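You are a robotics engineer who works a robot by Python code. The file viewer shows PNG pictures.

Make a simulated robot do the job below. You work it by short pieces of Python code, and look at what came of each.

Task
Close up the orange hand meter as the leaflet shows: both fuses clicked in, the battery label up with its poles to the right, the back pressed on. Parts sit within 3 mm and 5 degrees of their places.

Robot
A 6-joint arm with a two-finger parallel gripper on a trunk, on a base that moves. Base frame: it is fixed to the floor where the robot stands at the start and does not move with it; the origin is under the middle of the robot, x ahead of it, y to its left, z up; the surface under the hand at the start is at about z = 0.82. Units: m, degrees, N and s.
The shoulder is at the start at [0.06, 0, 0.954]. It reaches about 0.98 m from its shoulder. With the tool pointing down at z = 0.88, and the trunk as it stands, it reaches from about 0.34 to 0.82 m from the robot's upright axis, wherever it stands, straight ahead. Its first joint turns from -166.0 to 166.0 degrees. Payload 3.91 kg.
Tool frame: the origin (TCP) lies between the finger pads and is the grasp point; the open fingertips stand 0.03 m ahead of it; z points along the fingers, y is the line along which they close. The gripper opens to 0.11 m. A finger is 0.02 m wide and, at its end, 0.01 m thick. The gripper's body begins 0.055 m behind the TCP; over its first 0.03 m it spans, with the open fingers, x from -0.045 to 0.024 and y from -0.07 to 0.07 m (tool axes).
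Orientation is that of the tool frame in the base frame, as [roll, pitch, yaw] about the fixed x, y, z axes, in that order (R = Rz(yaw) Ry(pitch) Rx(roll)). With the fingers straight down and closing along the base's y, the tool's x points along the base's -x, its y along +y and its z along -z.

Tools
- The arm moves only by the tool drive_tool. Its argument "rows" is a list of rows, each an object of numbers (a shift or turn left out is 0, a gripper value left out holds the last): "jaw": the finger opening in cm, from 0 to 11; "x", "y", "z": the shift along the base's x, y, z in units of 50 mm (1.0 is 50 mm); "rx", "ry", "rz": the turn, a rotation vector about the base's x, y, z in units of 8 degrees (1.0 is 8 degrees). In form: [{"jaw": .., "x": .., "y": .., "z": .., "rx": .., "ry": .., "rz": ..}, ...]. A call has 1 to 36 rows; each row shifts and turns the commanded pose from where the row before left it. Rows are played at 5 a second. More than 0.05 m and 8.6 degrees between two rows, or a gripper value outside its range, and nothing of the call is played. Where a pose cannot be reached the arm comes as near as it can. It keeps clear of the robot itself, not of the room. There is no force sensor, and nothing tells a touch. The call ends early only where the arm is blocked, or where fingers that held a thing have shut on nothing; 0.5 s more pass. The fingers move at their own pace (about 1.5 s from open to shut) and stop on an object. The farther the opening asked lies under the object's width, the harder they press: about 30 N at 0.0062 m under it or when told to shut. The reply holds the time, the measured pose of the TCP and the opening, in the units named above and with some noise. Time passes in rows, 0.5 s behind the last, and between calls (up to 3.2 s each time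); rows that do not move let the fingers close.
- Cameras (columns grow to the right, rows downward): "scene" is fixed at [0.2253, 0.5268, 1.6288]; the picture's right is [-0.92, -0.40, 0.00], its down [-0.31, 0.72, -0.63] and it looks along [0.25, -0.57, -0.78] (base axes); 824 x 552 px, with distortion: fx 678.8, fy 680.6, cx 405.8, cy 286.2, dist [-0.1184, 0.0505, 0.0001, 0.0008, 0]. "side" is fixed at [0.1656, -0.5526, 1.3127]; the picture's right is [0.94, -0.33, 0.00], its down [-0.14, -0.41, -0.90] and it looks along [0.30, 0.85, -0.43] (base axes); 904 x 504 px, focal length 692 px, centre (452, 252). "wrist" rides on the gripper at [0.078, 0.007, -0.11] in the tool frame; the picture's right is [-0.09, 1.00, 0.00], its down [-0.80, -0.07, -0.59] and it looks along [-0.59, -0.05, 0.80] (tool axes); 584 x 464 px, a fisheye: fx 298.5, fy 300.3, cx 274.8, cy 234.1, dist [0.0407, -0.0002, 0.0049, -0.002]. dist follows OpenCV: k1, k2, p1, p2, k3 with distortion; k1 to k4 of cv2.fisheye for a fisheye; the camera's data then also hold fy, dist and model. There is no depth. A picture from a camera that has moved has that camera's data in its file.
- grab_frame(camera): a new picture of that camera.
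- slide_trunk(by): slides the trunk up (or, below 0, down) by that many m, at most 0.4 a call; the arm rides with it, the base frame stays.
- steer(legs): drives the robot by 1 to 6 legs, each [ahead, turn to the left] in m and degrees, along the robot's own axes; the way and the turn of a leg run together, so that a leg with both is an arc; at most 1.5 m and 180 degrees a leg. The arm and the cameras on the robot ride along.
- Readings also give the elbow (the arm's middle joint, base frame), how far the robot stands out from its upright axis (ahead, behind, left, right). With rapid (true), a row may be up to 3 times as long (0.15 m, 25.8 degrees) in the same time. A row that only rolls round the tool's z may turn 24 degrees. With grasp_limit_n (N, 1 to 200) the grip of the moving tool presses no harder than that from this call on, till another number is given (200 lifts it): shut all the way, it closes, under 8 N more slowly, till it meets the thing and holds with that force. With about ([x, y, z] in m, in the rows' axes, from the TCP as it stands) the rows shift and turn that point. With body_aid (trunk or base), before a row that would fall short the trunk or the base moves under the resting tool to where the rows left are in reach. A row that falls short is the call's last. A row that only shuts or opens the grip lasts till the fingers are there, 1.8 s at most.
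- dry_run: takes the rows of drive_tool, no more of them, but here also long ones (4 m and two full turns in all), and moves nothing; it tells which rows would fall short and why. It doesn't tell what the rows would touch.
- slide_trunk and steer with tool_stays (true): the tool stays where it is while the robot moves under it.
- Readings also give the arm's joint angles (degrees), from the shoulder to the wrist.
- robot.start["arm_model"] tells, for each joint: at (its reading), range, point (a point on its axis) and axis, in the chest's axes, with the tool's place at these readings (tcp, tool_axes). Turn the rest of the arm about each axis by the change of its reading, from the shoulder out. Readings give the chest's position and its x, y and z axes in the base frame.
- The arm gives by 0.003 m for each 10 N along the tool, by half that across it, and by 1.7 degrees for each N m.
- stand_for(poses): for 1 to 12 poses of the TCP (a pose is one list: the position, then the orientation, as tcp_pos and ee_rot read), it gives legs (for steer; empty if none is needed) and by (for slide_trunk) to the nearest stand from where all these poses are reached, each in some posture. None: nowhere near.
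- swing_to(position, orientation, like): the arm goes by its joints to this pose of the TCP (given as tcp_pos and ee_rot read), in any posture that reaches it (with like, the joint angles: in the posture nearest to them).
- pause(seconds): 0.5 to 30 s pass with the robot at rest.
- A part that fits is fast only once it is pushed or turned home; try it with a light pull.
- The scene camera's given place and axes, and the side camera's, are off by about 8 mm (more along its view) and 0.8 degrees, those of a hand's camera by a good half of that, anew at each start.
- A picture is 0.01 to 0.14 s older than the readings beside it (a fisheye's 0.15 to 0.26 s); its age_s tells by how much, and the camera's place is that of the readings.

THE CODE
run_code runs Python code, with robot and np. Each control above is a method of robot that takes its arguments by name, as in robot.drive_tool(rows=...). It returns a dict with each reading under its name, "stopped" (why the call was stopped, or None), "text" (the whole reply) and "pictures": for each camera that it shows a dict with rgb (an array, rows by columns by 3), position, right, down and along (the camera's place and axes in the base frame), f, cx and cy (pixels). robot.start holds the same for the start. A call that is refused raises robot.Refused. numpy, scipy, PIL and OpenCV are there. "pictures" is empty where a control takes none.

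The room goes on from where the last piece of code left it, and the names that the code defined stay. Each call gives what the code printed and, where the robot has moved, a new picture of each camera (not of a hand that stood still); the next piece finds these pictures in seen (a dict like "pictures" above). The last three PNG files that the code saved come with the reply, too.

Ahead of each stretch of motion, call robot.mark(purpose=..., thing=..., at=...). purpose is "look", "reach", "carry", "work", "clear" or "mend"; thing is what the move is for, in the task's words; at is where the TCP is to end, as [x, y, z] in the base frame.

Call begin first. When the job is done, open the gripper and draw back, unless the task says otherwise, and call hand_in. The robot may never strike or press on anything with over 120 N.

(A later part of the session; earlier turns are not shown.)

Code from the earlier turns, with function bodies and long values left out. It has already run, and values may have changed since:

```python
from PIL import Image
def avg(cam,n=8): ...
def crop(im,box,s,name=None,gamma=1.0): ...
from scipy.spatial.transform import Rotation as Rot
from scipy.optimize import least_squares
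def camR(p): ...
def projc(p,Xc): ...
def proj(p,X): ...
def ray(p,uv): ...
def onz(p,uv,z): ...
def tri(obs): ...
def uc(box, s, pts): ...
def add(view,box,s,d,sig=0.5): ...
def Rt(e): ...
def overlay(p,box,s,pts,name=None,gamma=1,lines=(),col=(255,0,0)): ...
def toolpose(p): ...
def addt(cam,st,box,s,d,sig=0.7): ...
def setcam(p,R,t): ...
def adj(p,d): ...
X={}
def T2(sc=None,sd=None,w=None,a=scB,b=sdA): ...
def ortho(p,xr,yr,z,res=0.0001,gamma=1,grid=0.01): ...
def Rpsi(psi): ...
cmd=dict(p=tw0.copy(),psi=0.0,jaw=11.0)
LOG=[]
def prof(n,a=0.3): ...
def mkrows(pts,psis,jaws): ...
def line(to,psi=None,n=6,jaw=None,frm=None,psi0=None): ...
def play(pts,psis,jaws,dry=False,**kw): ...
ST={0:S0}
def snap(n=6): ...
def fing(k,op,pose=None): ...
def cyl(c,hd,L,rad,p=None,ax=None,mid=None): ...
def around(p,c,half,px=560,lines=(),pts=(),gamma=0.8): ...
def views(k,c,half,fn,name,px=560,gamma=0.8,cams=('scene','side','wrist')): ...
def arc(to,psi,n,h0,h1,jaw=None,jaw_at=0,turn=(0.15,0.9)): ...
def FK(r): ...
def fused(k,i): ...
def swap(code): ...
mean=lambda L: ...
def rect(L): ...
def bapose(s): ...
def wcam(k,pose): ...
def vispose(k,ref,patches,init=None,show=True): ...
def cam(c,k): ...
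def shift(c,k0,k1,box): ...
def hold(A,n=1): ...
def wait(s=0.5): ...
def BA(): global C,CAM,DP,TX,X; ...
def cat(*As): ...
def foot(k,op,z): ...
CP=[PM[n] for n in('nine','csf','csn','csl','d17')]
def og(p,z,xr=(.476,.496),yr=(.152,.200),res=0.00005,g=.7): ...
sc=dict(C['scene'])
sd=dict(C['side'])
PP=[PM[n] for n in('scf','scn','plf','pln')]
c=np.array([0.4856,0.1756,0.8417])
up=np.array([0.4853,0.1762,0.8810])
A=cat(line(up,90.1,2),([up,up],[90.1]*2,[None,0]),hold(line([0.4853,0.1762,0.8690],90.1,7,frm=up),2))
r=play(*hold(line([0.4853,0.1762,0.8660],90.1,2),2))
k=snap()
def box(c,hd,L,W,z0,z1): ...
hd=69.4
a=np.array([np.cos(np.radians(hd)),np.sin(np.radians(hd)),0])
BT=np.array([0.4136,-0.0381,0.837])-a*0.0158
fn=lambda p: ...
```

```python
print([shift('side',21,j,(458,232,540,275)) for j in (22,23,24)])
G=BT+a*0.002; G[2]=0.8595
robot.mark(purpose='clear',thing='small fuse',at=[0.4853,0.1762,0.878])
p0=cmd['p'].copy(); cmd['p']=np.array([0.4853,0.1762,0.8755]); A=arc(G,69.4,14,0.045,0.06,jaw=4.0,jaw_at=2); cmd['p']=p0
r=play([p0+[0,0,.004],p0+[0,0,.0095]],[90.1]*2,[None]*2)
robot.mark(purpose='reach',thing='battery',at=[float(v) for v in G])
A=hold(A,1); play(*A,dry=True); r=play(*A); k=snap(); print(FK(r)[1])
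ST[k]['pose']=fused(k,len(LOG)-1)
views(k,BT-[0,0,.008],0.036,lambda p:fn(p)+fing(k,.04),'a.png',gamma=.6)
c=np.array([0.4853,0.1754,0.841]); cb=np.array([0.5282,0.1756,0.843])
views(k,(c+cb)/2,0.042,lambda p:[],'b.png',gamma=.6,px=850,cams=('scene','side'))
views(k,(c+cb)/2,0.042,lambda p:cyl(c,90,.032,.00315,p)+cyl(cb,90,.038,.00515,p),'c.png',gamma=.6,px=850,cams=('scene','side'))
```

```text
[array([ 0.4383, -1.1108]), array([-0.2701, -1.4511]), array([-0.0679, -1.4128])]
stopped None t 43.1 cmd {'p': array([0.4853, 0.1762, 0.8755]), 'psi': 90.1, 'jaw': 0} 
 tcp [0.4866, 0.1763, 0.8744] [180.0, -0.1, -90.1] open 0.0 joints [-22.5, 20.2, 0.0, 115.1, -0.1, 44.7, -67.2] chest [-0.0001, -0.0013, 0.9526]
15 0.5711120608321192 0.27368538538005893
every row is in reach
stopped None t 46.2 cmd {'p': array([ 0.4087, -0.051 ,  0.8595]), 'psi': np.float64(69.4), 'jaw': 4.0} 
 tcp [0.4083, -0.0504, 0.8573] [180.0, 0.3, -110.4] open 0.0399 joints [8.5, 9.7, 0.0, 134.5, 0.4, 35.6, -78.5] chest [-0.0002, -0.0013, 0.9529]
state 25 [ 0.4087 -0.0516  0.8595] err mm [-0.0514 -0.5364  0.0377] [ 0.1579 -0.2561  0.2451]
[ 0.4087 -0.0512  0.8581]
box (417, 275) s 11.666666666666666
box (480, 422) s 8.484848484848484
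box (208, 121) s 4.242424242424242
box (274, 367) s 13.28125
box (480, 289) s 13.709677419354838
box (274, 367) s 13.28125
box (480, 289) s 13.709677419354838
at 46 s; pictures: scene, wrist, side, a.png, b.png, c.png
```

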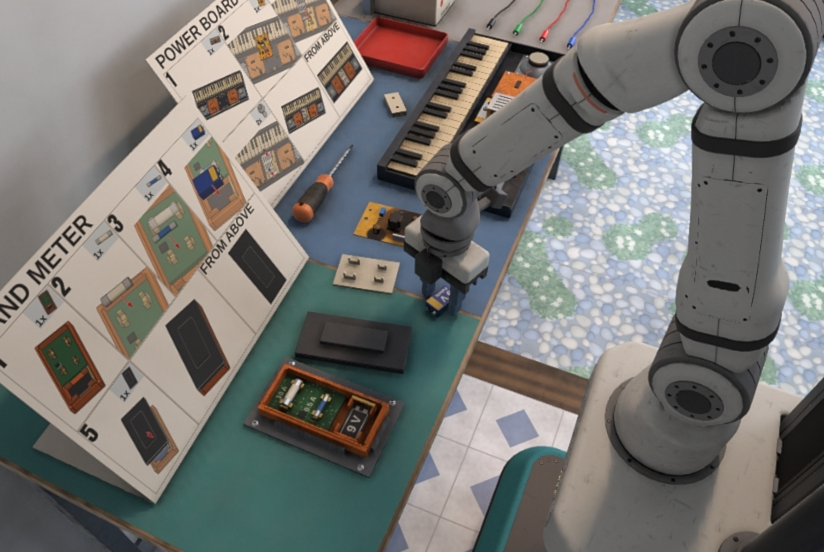

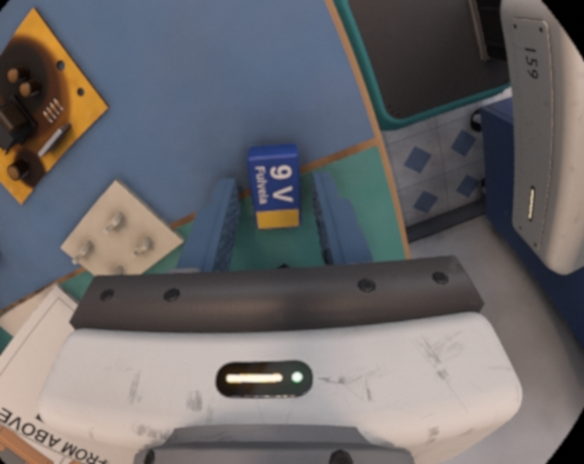

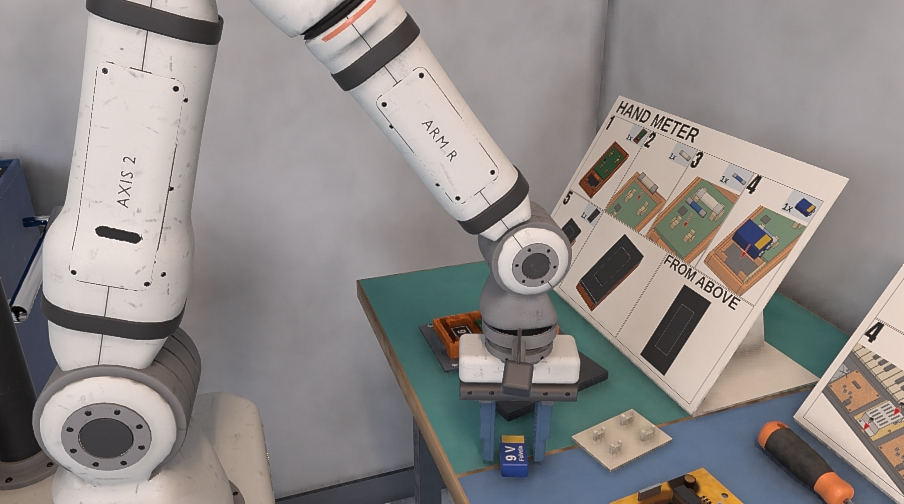

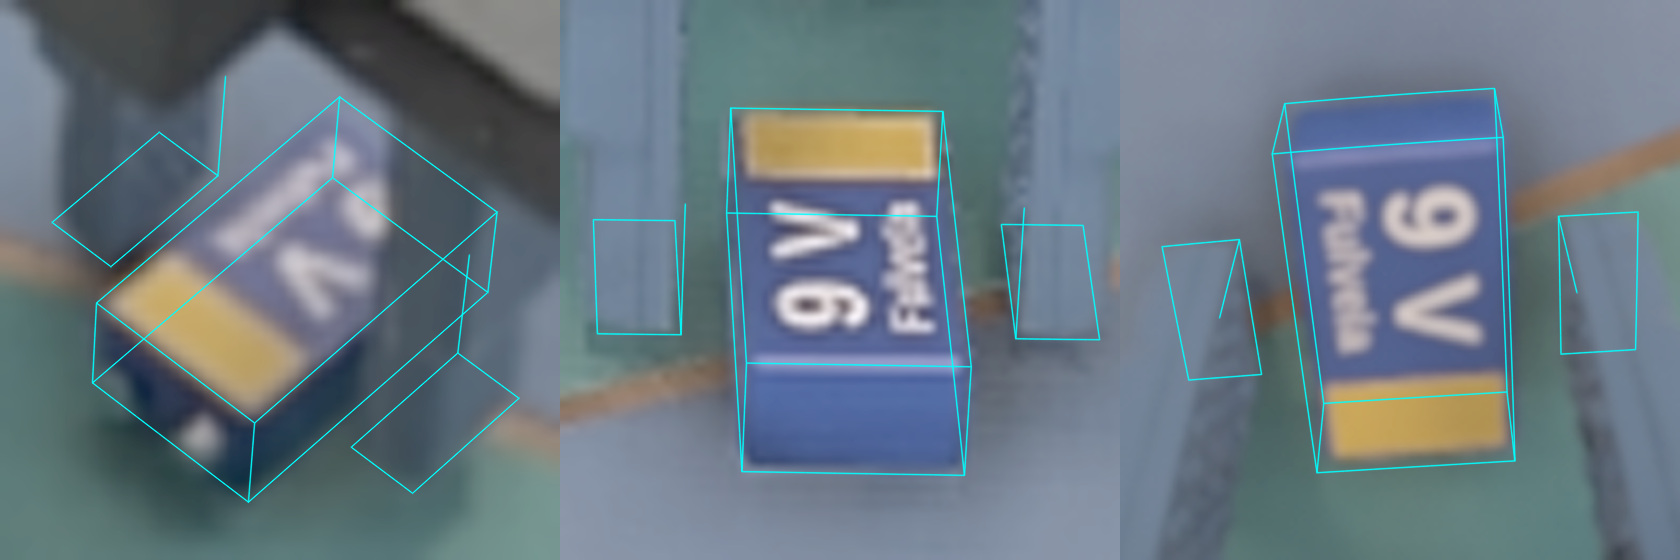

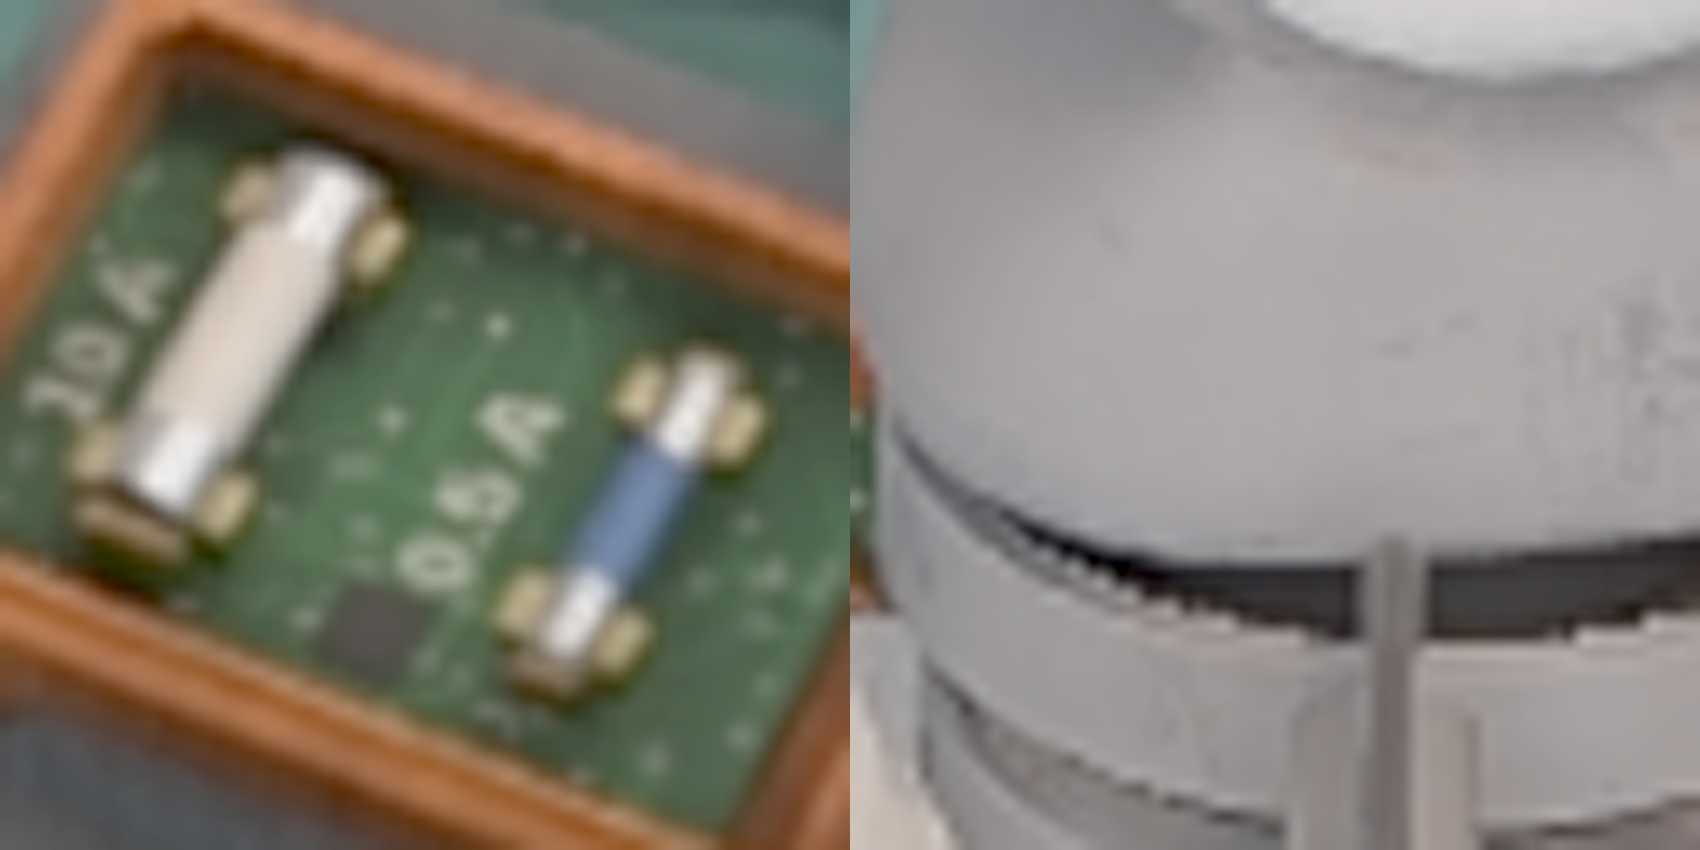

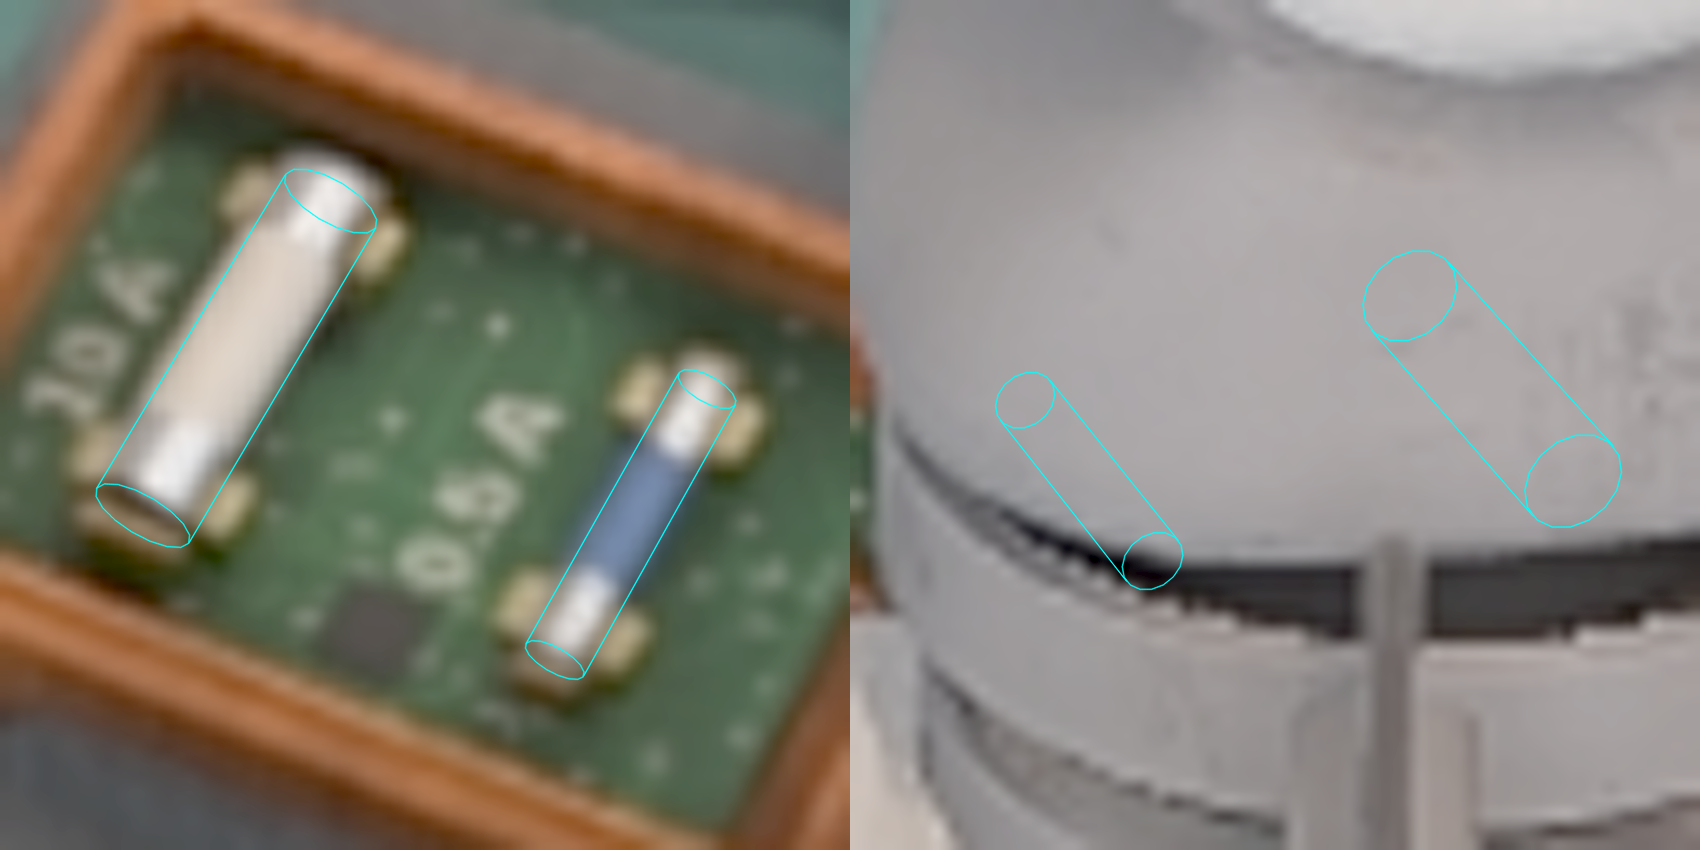

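```python
g=cmd['p']+a*0.0006+[0,0,0.0015]
r=play([g,g,g],[69.2]*3,[None,0,0],grasp_limit_n=35); k=snap(); print(FK(r)[1])
ST[k]['pose']=fused(k,len(LOG)-1)
views(k,BT-[0,0,.008],0.036,lambda p:fn(p)+fing(k,.026),'a.png',gamma=.6)
```

```text
stopped None t 47.3 cmd {'p': array([ 0.409 , -0.0505,  0.861 ]), 'psi': 69.2, 'jaw': 0} 
 tcp [0.4094, -0.0507, 0.8592] [-179.9, 0.3, -110.9] open 0.0253 joints [8.5, 9.6, 0.0, 134.5, 0.4, 35.8, -77.9] chest [-0.0001, -0.0014, 0.9528]
state 26 [ 0.4072 -0.0505  0.8603] err mm [-1.7912 -0.0087 -0.7482] [ 0.1325 -0.1629 -0.1648]
[ 0.4081 -0.0511  0.8586]
box (417, 275) s 11.666666666666666
box (480, 422) s 8.484848484848484
box (207, 121) s 4.242424242424242
at 47 s; pictures: scene, wrist, side, a.png
```

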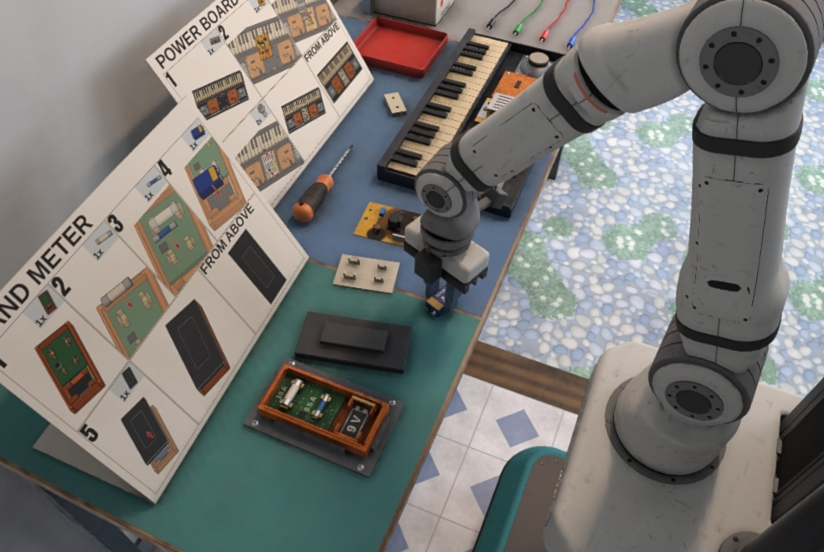

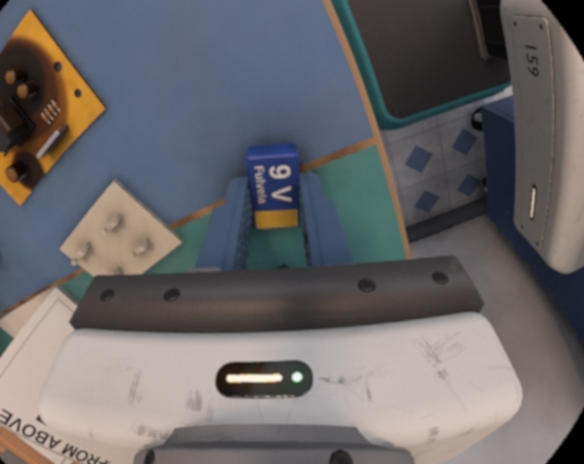

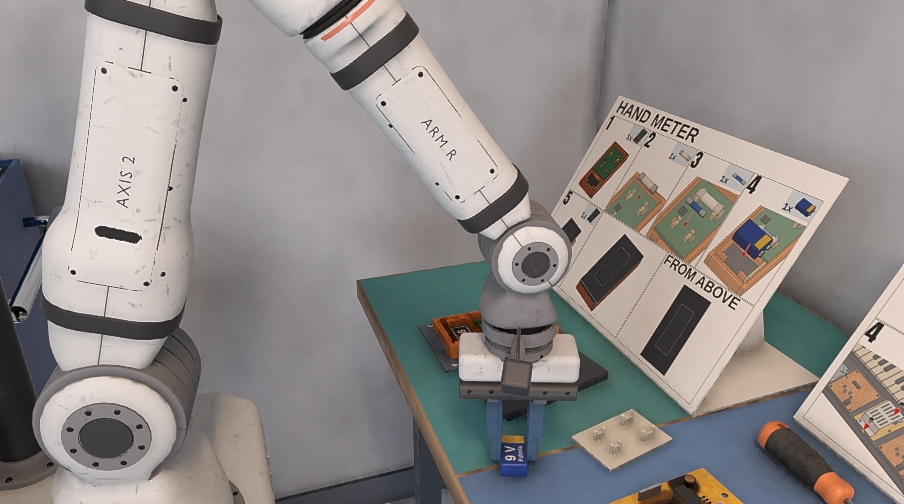

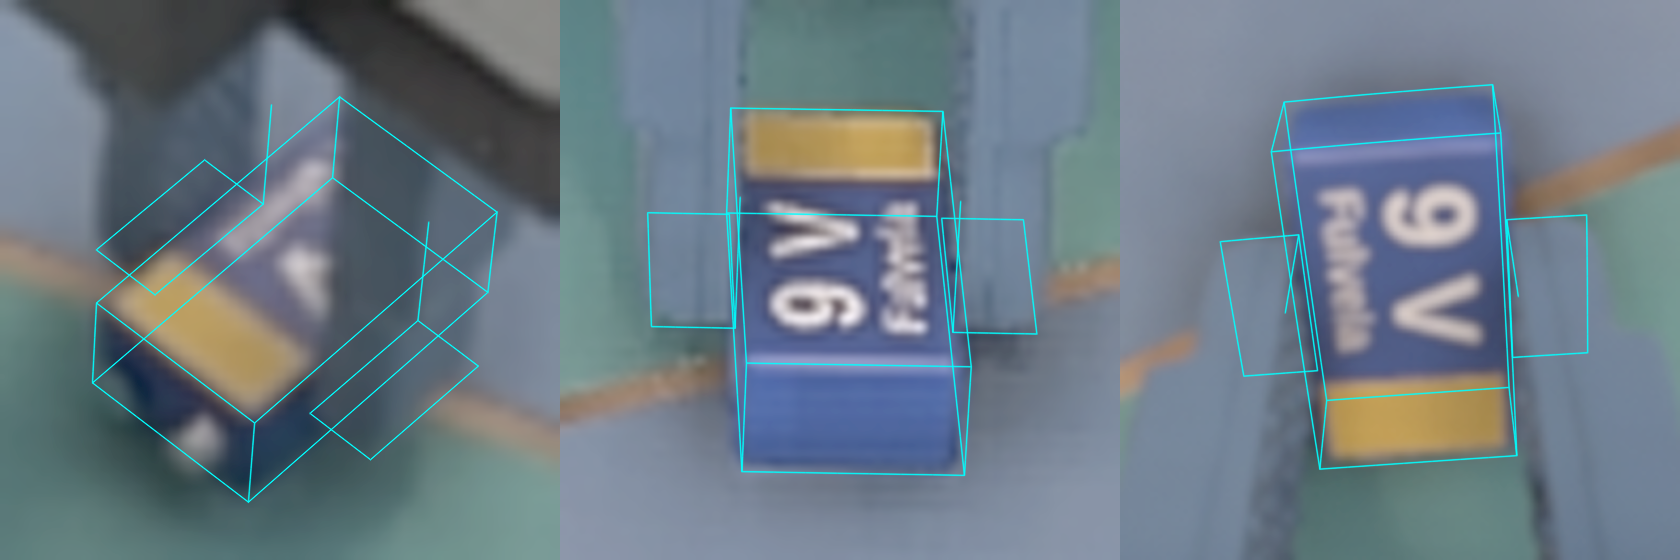

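```python
robot.mark(purpose='carry',thing='battery',at=[0.438,0.1772,0.871])
A=hold(arc([0.4380,0.1772,0.892],-89.8,25,0.07,0.03,turn=(0.08,0.96)),3)
play(*A,dry=True); r=play(*A); k=snap(); print(FK(r)[1])
ST[k]['pose']=fused(k,len(LOG)-1)
overlay(cam('wrist',k),(170,60,500,260),5,list(X.values()),'a.png',0.7)
views(k,np.array([.438,.176,.852]),0.045,lambda p:[],'b.png',gamma=.6)
```

```text
28 0.3071406942371017 1.0554639610515624
every row is in reach
stopped None t 53.0 cmd {'p': array([0.438 , 0.1772, 0.892 ]), 'psi': np.float64(-89.8), 'jaw': 0} 
 tcp [0.4383, 0.1769, 0.8908] [179.9, 0.1, 90.4] open 0.0253 joints [-25.2, 13.6, 0.0, 122.0, -0.2, 44.4, 114.9] chest [-0.0001, -0.0013, 0.9528]
state 27 [0.437  0.1769 0.8926] err mm [-0.9755 -0.2557  0.6264] [-0.173  -0.0057  0.0848]
[0.4372 0.1769 0.89  ]
box (318, 380) s 8.0
box (429, 288) s 8.235294117647058
box (197, 106) s 3.58974358974359
at 53 s; pictures: scene, wrist, side, a.png, b.png
```

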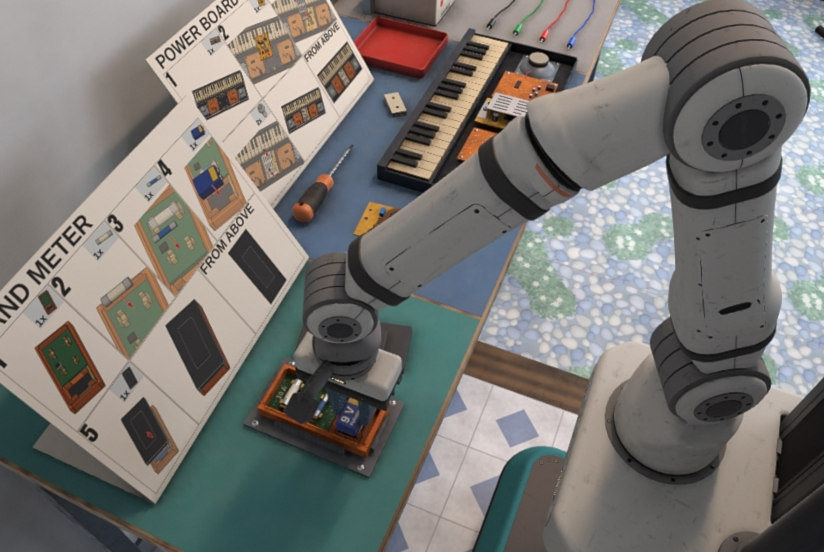

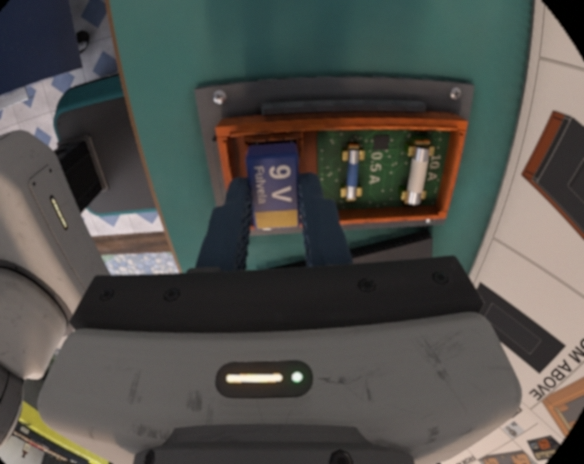

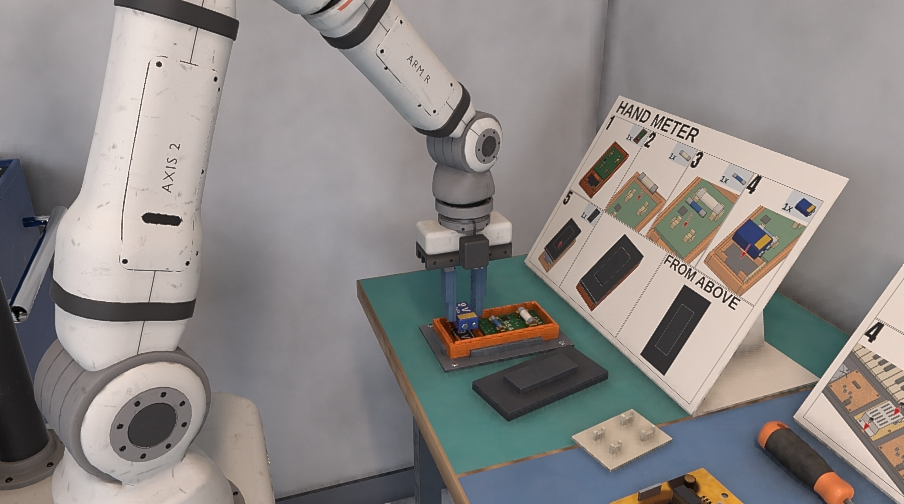

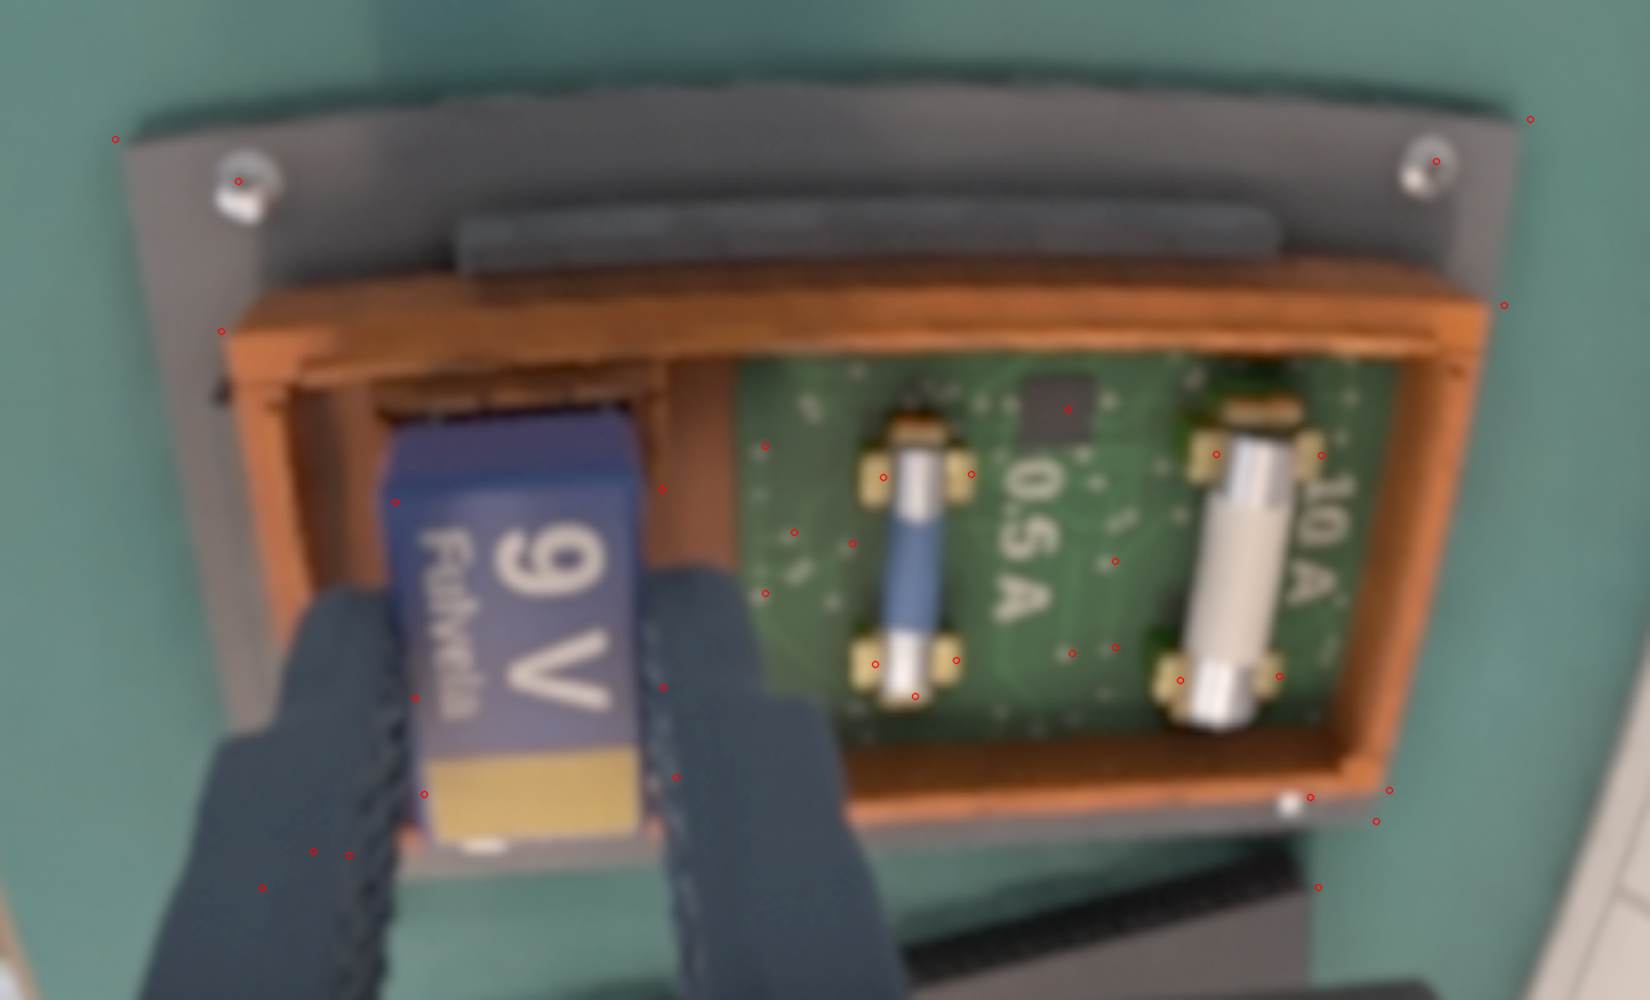

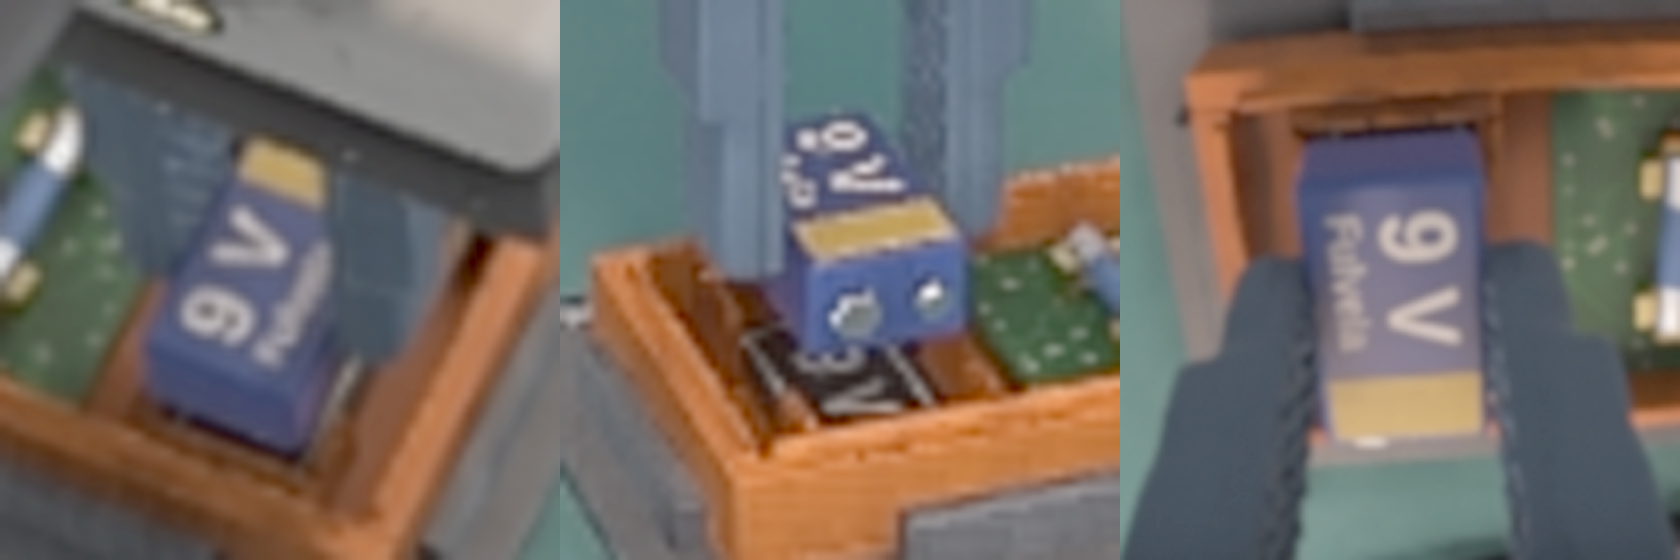

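```python
def pnp(k,bx,s,d):
    R0,t0=fused(k,len(LOG)-1); W=np.array([X[n] for n in d]); uv=uc(bx,s,list(d.values()))
    mk=lambda d:(Rot.from_rotvec(d[3:]*1e-3).as_matrix()@R0,t0+d[:3]*1e-3)
    f=lambda d:np.r_[(proj(wcam(k,mk(d)),W)-uv).ravel()/.5,d/[2,2,2,2,2,10]]
    o=least_squares(f,np.zeros(6)); R,t=mk(o.x); print('pnp',t,(t-cmd['p'])*1000,Rot.from_matrix(R@Rpsi(cmd['psi']).T).as_rotvec(degrees=True),'rms',np.sqrt((o.fun[:-6]**2).mean())*.5); return R,t
w27=((170,60),5)
Pp=pnp(27,*w27,dict(pl_nl=(122,150),pl_fl=(1522,129),sc_nl=(247,185),sc_fl=(1428,165)))
Pc=pnp(27,*w27,dict(cs_nl=(226,338),cs_fl=(1492,305),cs_fr=(1379,789),chip=(1057,409),d1=(1064,654),d2=(1107,563),d4=(786,537),d6=(758,453),d5=(758,599),d7=(1106,650)))
ST[27]['pose']=Pp; R,t=Pp; p=cam('wrist',27)
sb=((318,380),8.0); db=((429,288),8.2353)
Y={}
for n,s_,d_,w_ in (('pf',(257,137),(376,198),(638,828)),('pn',(328,163),(231,221),(438,841)),('if',(238,175),None,(636,748)),('in',None,None,(430,762))): pass
for n,s_,d_,w_ in (('pf',(257,137),(399,235),(638,828)),('pn',None,(251,259),(438,841)),('if',(238,175),(376,198),(636,748)),('in',None,(231,221),(430,762))):
    ob=[(C['side'],uc(*db,d_)),(p,uc(*w27,w_))]+([(C['scene'],uc(*sb,s_))] if s_ else [])
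    Y[n],e=tri(ob); print(n,Y[n],R.T@(Y[n]-t),e)
BTt=np.array([0.0002,0,0.0215]); c=R@BTt+t; print(c)
views(27,np.array([.438,.176,.86]),0.036,lambda p:box(c,-89.8,.0445,.026,c[2]-.0165,c[2]),'b.png',gamma=.6)
```

```text
pnp [0.4371 0.1782 0.8928] [-0.8618  1.0156  0.8232] [-0.1231 -0.067   0.1887] rms 0.49305532491029336
pnp [0.4379 0.1783 0.8928] [-0.1221  1.1103  0.7797] [-0.0926 -0.061  -0.015 ] rms 0.3939001499074522
pf [0.4495 0.1597 0.8681] [-0.0185  0.0122  0.0248] [array([-0.6, -0.1]), array([ 1.5, -2.5]), array([ 0.7, -1.2])]
pn [0.4257 0.1586 0.8689] [-0.0195 -0.0116  0.024 ] [array([ 0.2, -0. ]), array([-0.4, -0.1])]
if [0.4492 0.1691 0.8692] [-0.0091  0.012   0.0237] [array([-0.6,  0.2]), array([1.1, 0.3]), array([-0.1, -0.1])]
in [0.4261 0.1695 0.8695] [-0.0086 -0.0111  0.0233] [array([ 0.1, -0. ]), array([-0.1, -0. ])]
[0.4372 0.1784 0.8713]
box (325, 384) s 10.0
box (436, 289) s 10.37037037037037
box (212, 127) s 4.375
at 53 s; pictures: b.png
```

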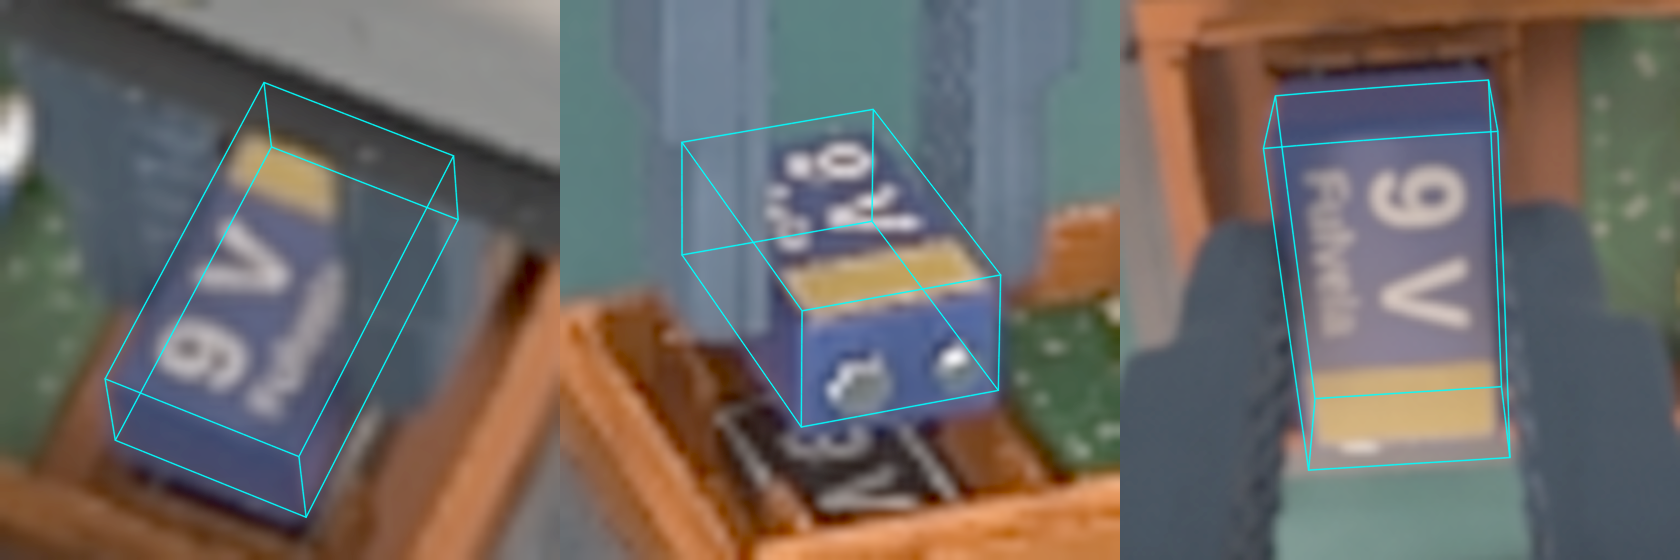

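```python
c=np.array([0.4376,0.1795,0.8694])
def batt(c,hd,L=.0445):
    a=np.array([np.cos(np.radians(hd)),np.sin(np.radians(hd)),0]); b=np.array([-a[1],a[0],0])
    o=box(c,hd,L,.026,c[2]-.0165,c[2])
    for s,rad in((1,.003),(-1,.004)): o+=cyl(c+a*(L/2+.002)+b*s*.00635-[0,0,.00825],hd,.004,rad)[1:]
    return o
views(27,np.array([.438,.179,.861]),0.032,lambda p:batt(c,-89.8),'a.png',gamma=.5)
views(27,np.array([.438,.179,.861]),0.032,lambda p:[],'b.png',gamma=.5)
Image.fromarray(np.hstack([around(cam('wrist',j),BT+a*.01-[0,0,.008],0.03,560,batt(BT,69.4),gamma=.5) for j in (0,3,13)])).save('c.png')
```

```text
box (327, 389) s 11.2
box (438, 291) s 11.666666666666666
box (217, 129) s 4.827586206896552
box (327, 389) s 11.2
box (438, 291) s 11.666666666666666
box (217, 129) s 4.827586206896552
box (249, 43) s 14.0
box (432, 191) s 7.17948717948718
box (357, 0) s 4.827586206896552
at 53 s; pictures: a.png, b.png, c.png
```

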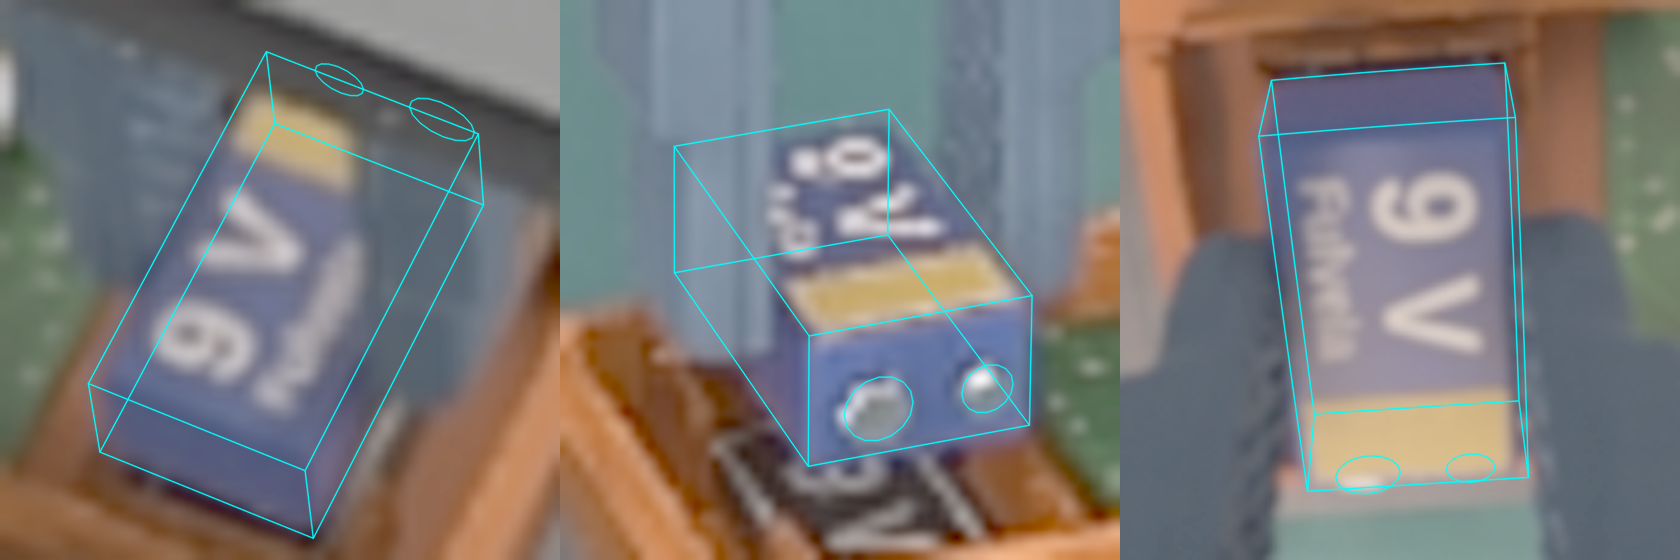

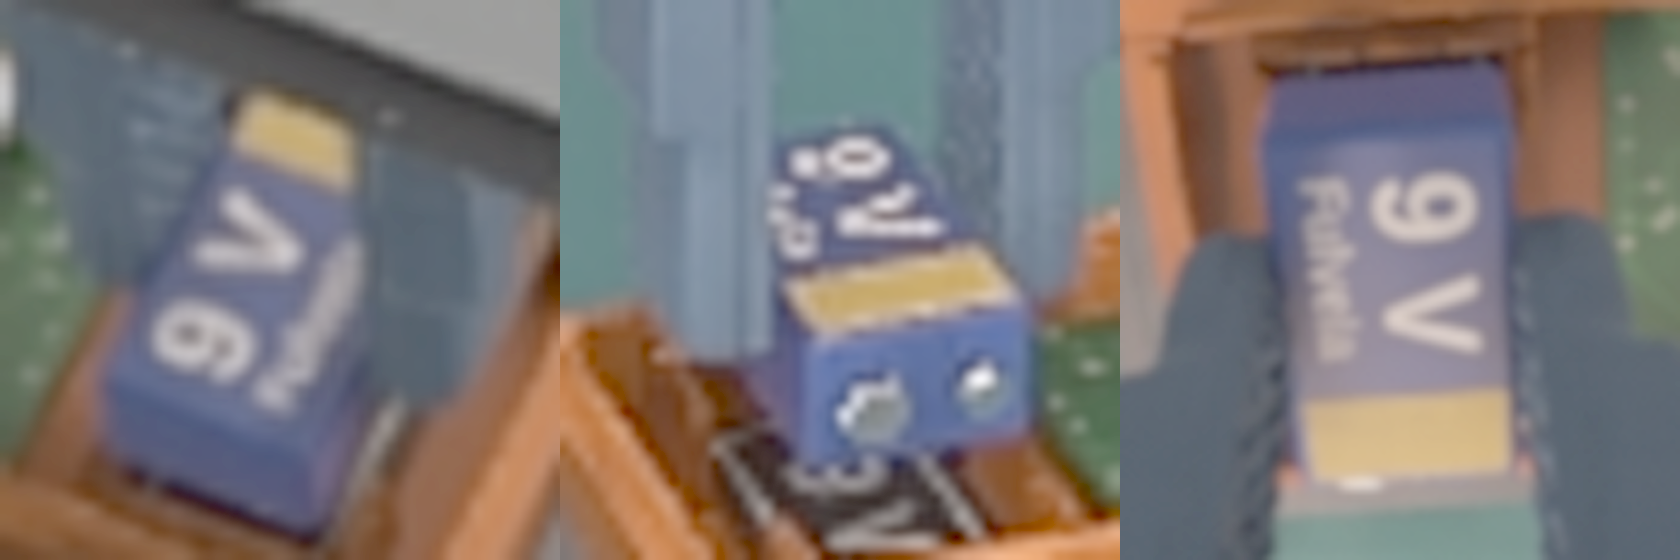

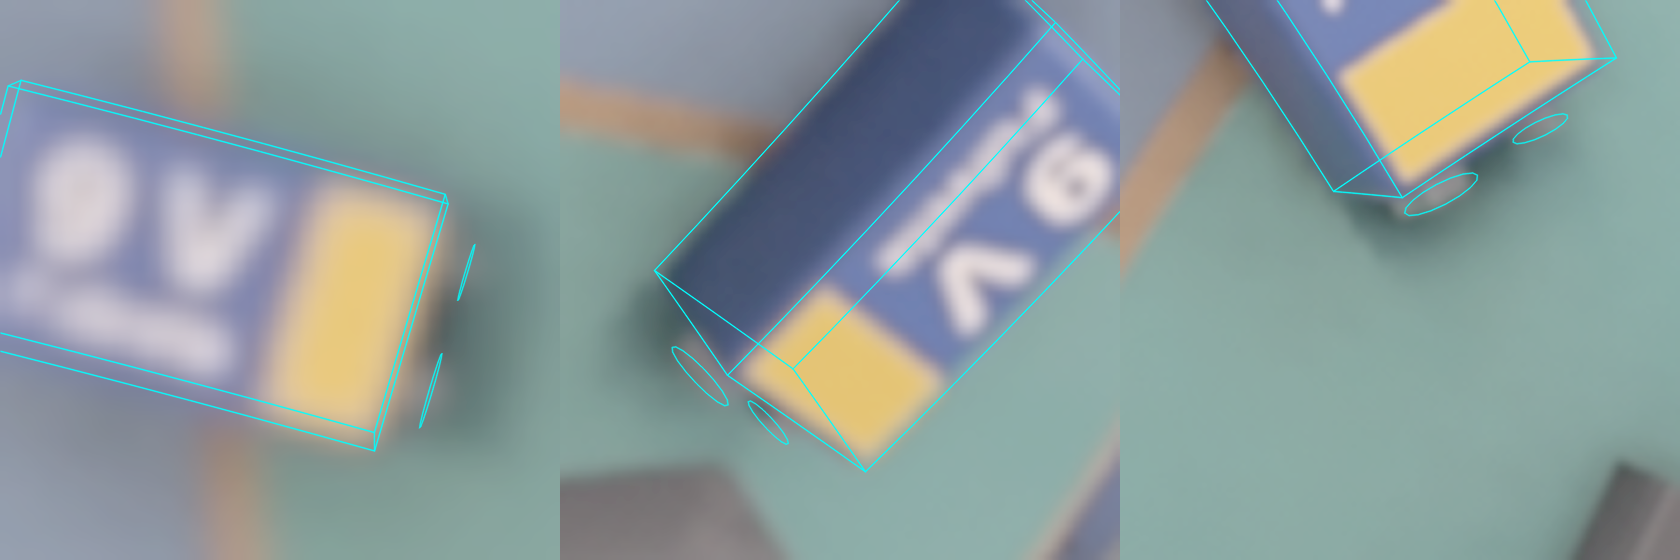

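```python
pts,ps,js=line([0.4382,0.1753,0.8800],-89.9,6)
for i,f in enumerate((.4,.9,1,1,1,1)): pts[i][:2]=cmd['p'][:2]+(np.array([0.4382,0.1753])-cmd['p'][:2])*f
r=play(*hold((pts,ps,js),2)); k=snap(); print(FK(r)[1])
ST[27]['pose']=Pc
CP2=[(*X['cs_nl'],.005,.005),(*X['cs_fl'],.005,.005),(*X['cs_fr'],.005,.005),(.505,.18,.835,.009,.018),(.4856,.1754,.843,.007,.016)]
R,t=vispose(k,27,CP2)
views(k,np.array([.438,.177,.848]),0.038,lambda p:[],'b.png',gamma=.5)
```

```text
stopped None t 54.7 cmd {'p': array([0.4382, 0.1753, 0.88  ]), 'psi': np.float64(-89.9), 'jaw': 0} 
 tcp [0.4367, 0.1749, 0.8775] [179.8, 0.0, 90.4] open 0.0253 joints [-25.0, 14.6, 0.0, 123.0, -0.2, 42.2, 114.7] chest [0.0001, -0.0013, 0.9528]
state 28 [0.4366 0.1765 0.8793] err mm [-1.6332  1.2374 -0.7067] [-0.0198 -0.2246  0.2009]
[0.4368 0.1751 0.8779]
vis [0.438  0.1767 0.8803] err mm [-0.2152  1.4121  0.2512] rot [-0.0959 -0.2324  0.2135] d [ 1.2894  1.3171  2.1175 -1.3558 -0.1748 -1.2437] ncc [0.9894 0.9963 0.9922 0.9952 0.9937]
box (324, 388) s 9.655172413793103
box (435, 296) s 10.0
box (206, 120) s 4.117647058823529
at 55 s; pictures: scene, wrist, side, b.png
```

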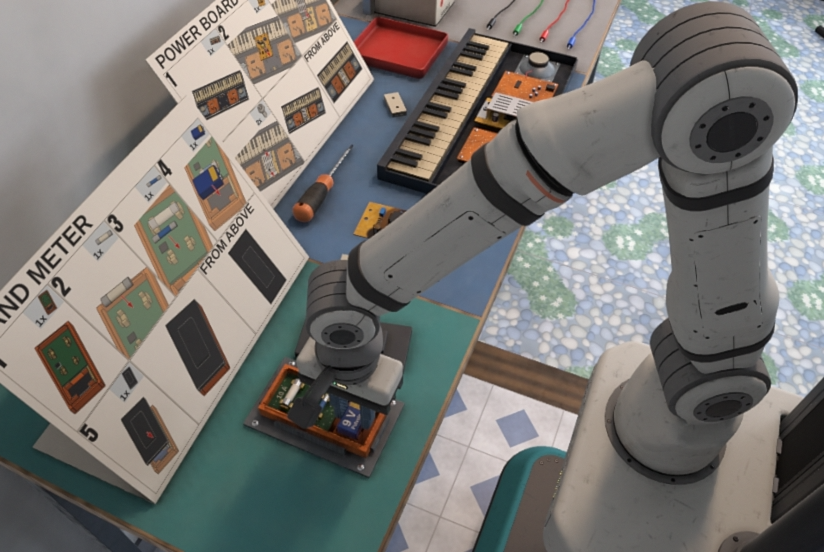

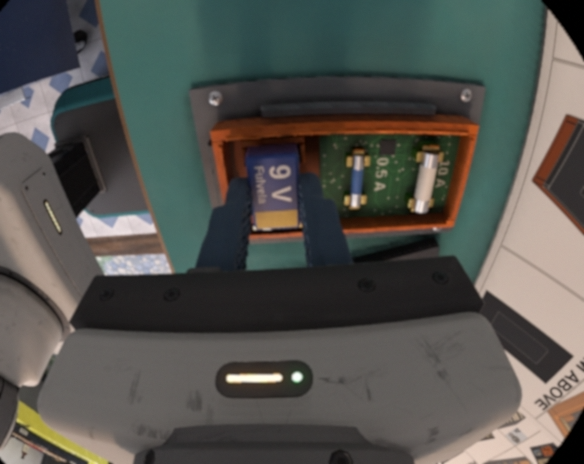

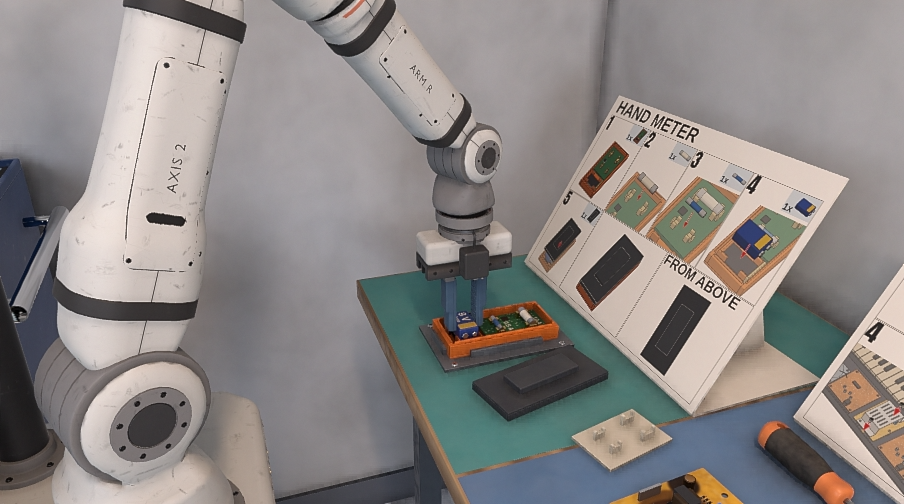

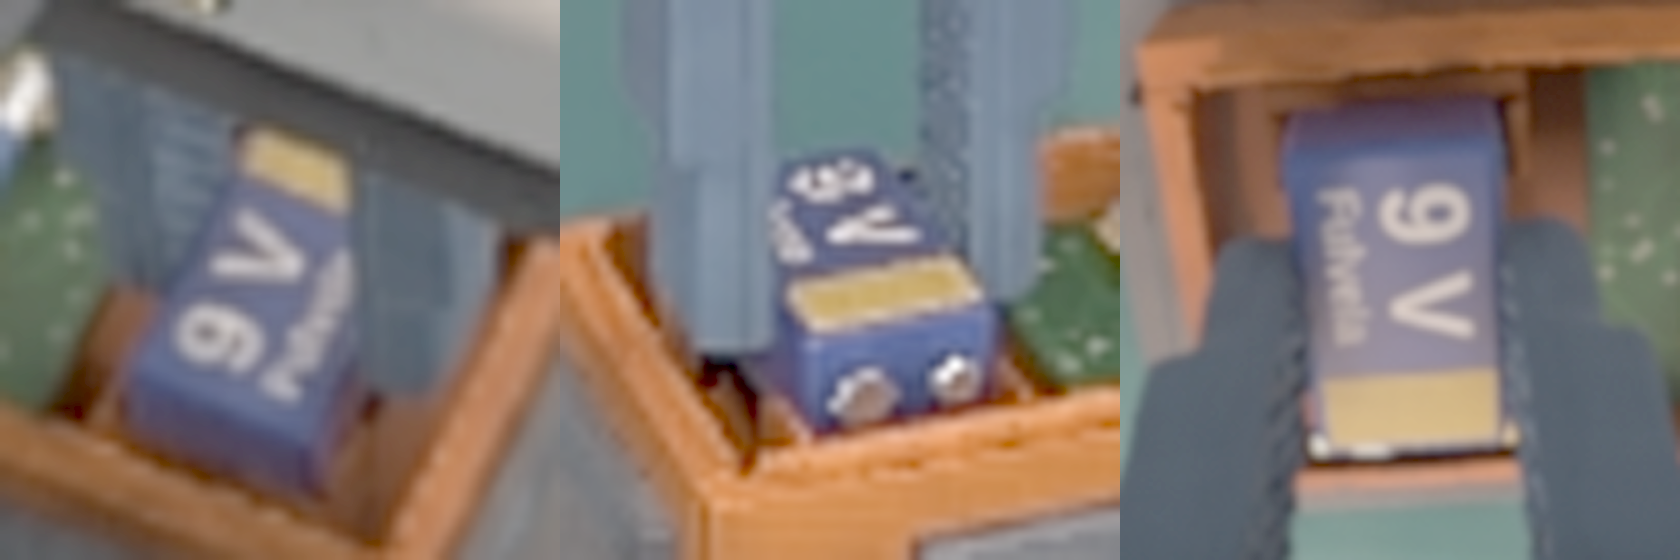

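```python
robot.mark(purpose='work',thing='battery',at=[0.4375,0.1752,0.870])
r=play(*hold(line([0.4382,0.1751,0.8672],-90.0,7),2)); k=snap(); print(FK(r)[1])
R,t=vispose(k,27,CP2); print('battery top',0.8694+t[2]-Pc[1][2], 'slip',shift('wrist',27,k,(252,150,298,228)))
views(k,np.array([.438,.177,.845]),0.038,lambda p:[],'b.png',gamma=.5)
```

```text
stopped None t 56.6 cmd {'p': array([0.4382, 0.1751, 0.8672]), 'psi': np.float64(-90.0), 'jaw': 0} 
 tcp [0.4379, 0.1757, 0.8717] [179.9, 0.2, 89.9] open 0.0253 joints [-25.0, 15.6, 0.0, 122.9, -0.3, 41.5, 115.3] chest [-0.0006, 0.0007, 0.9545]
state 29 [0.4371 0.1757 0.8727] err mm [-1.0514  0.6249  5.5176] [-0.1603  0.0646 -0.1866]
[0.4386 0.1757 0.8728]
vis [0.4384 0.1768 0.8735] err mm [0.2217 1.7052 6.2708] rot [-0.2677 -0.0212 -0.1381] d [ 0.3584  1.1105  0.9726 -1.5432  0.3571 -0.336 ] ncc [0.9865 0.9952 0.9933 0.9956 0.9943]
battery top 0.8500911038261595 slip [-0.0853 -0.0523]
box (324, 389) s 9.655172413793103
box (435, 298) s 10.0
box (203, 121) s 4.0
at 57 s; pictures: scene, wrist, side, b.png
```

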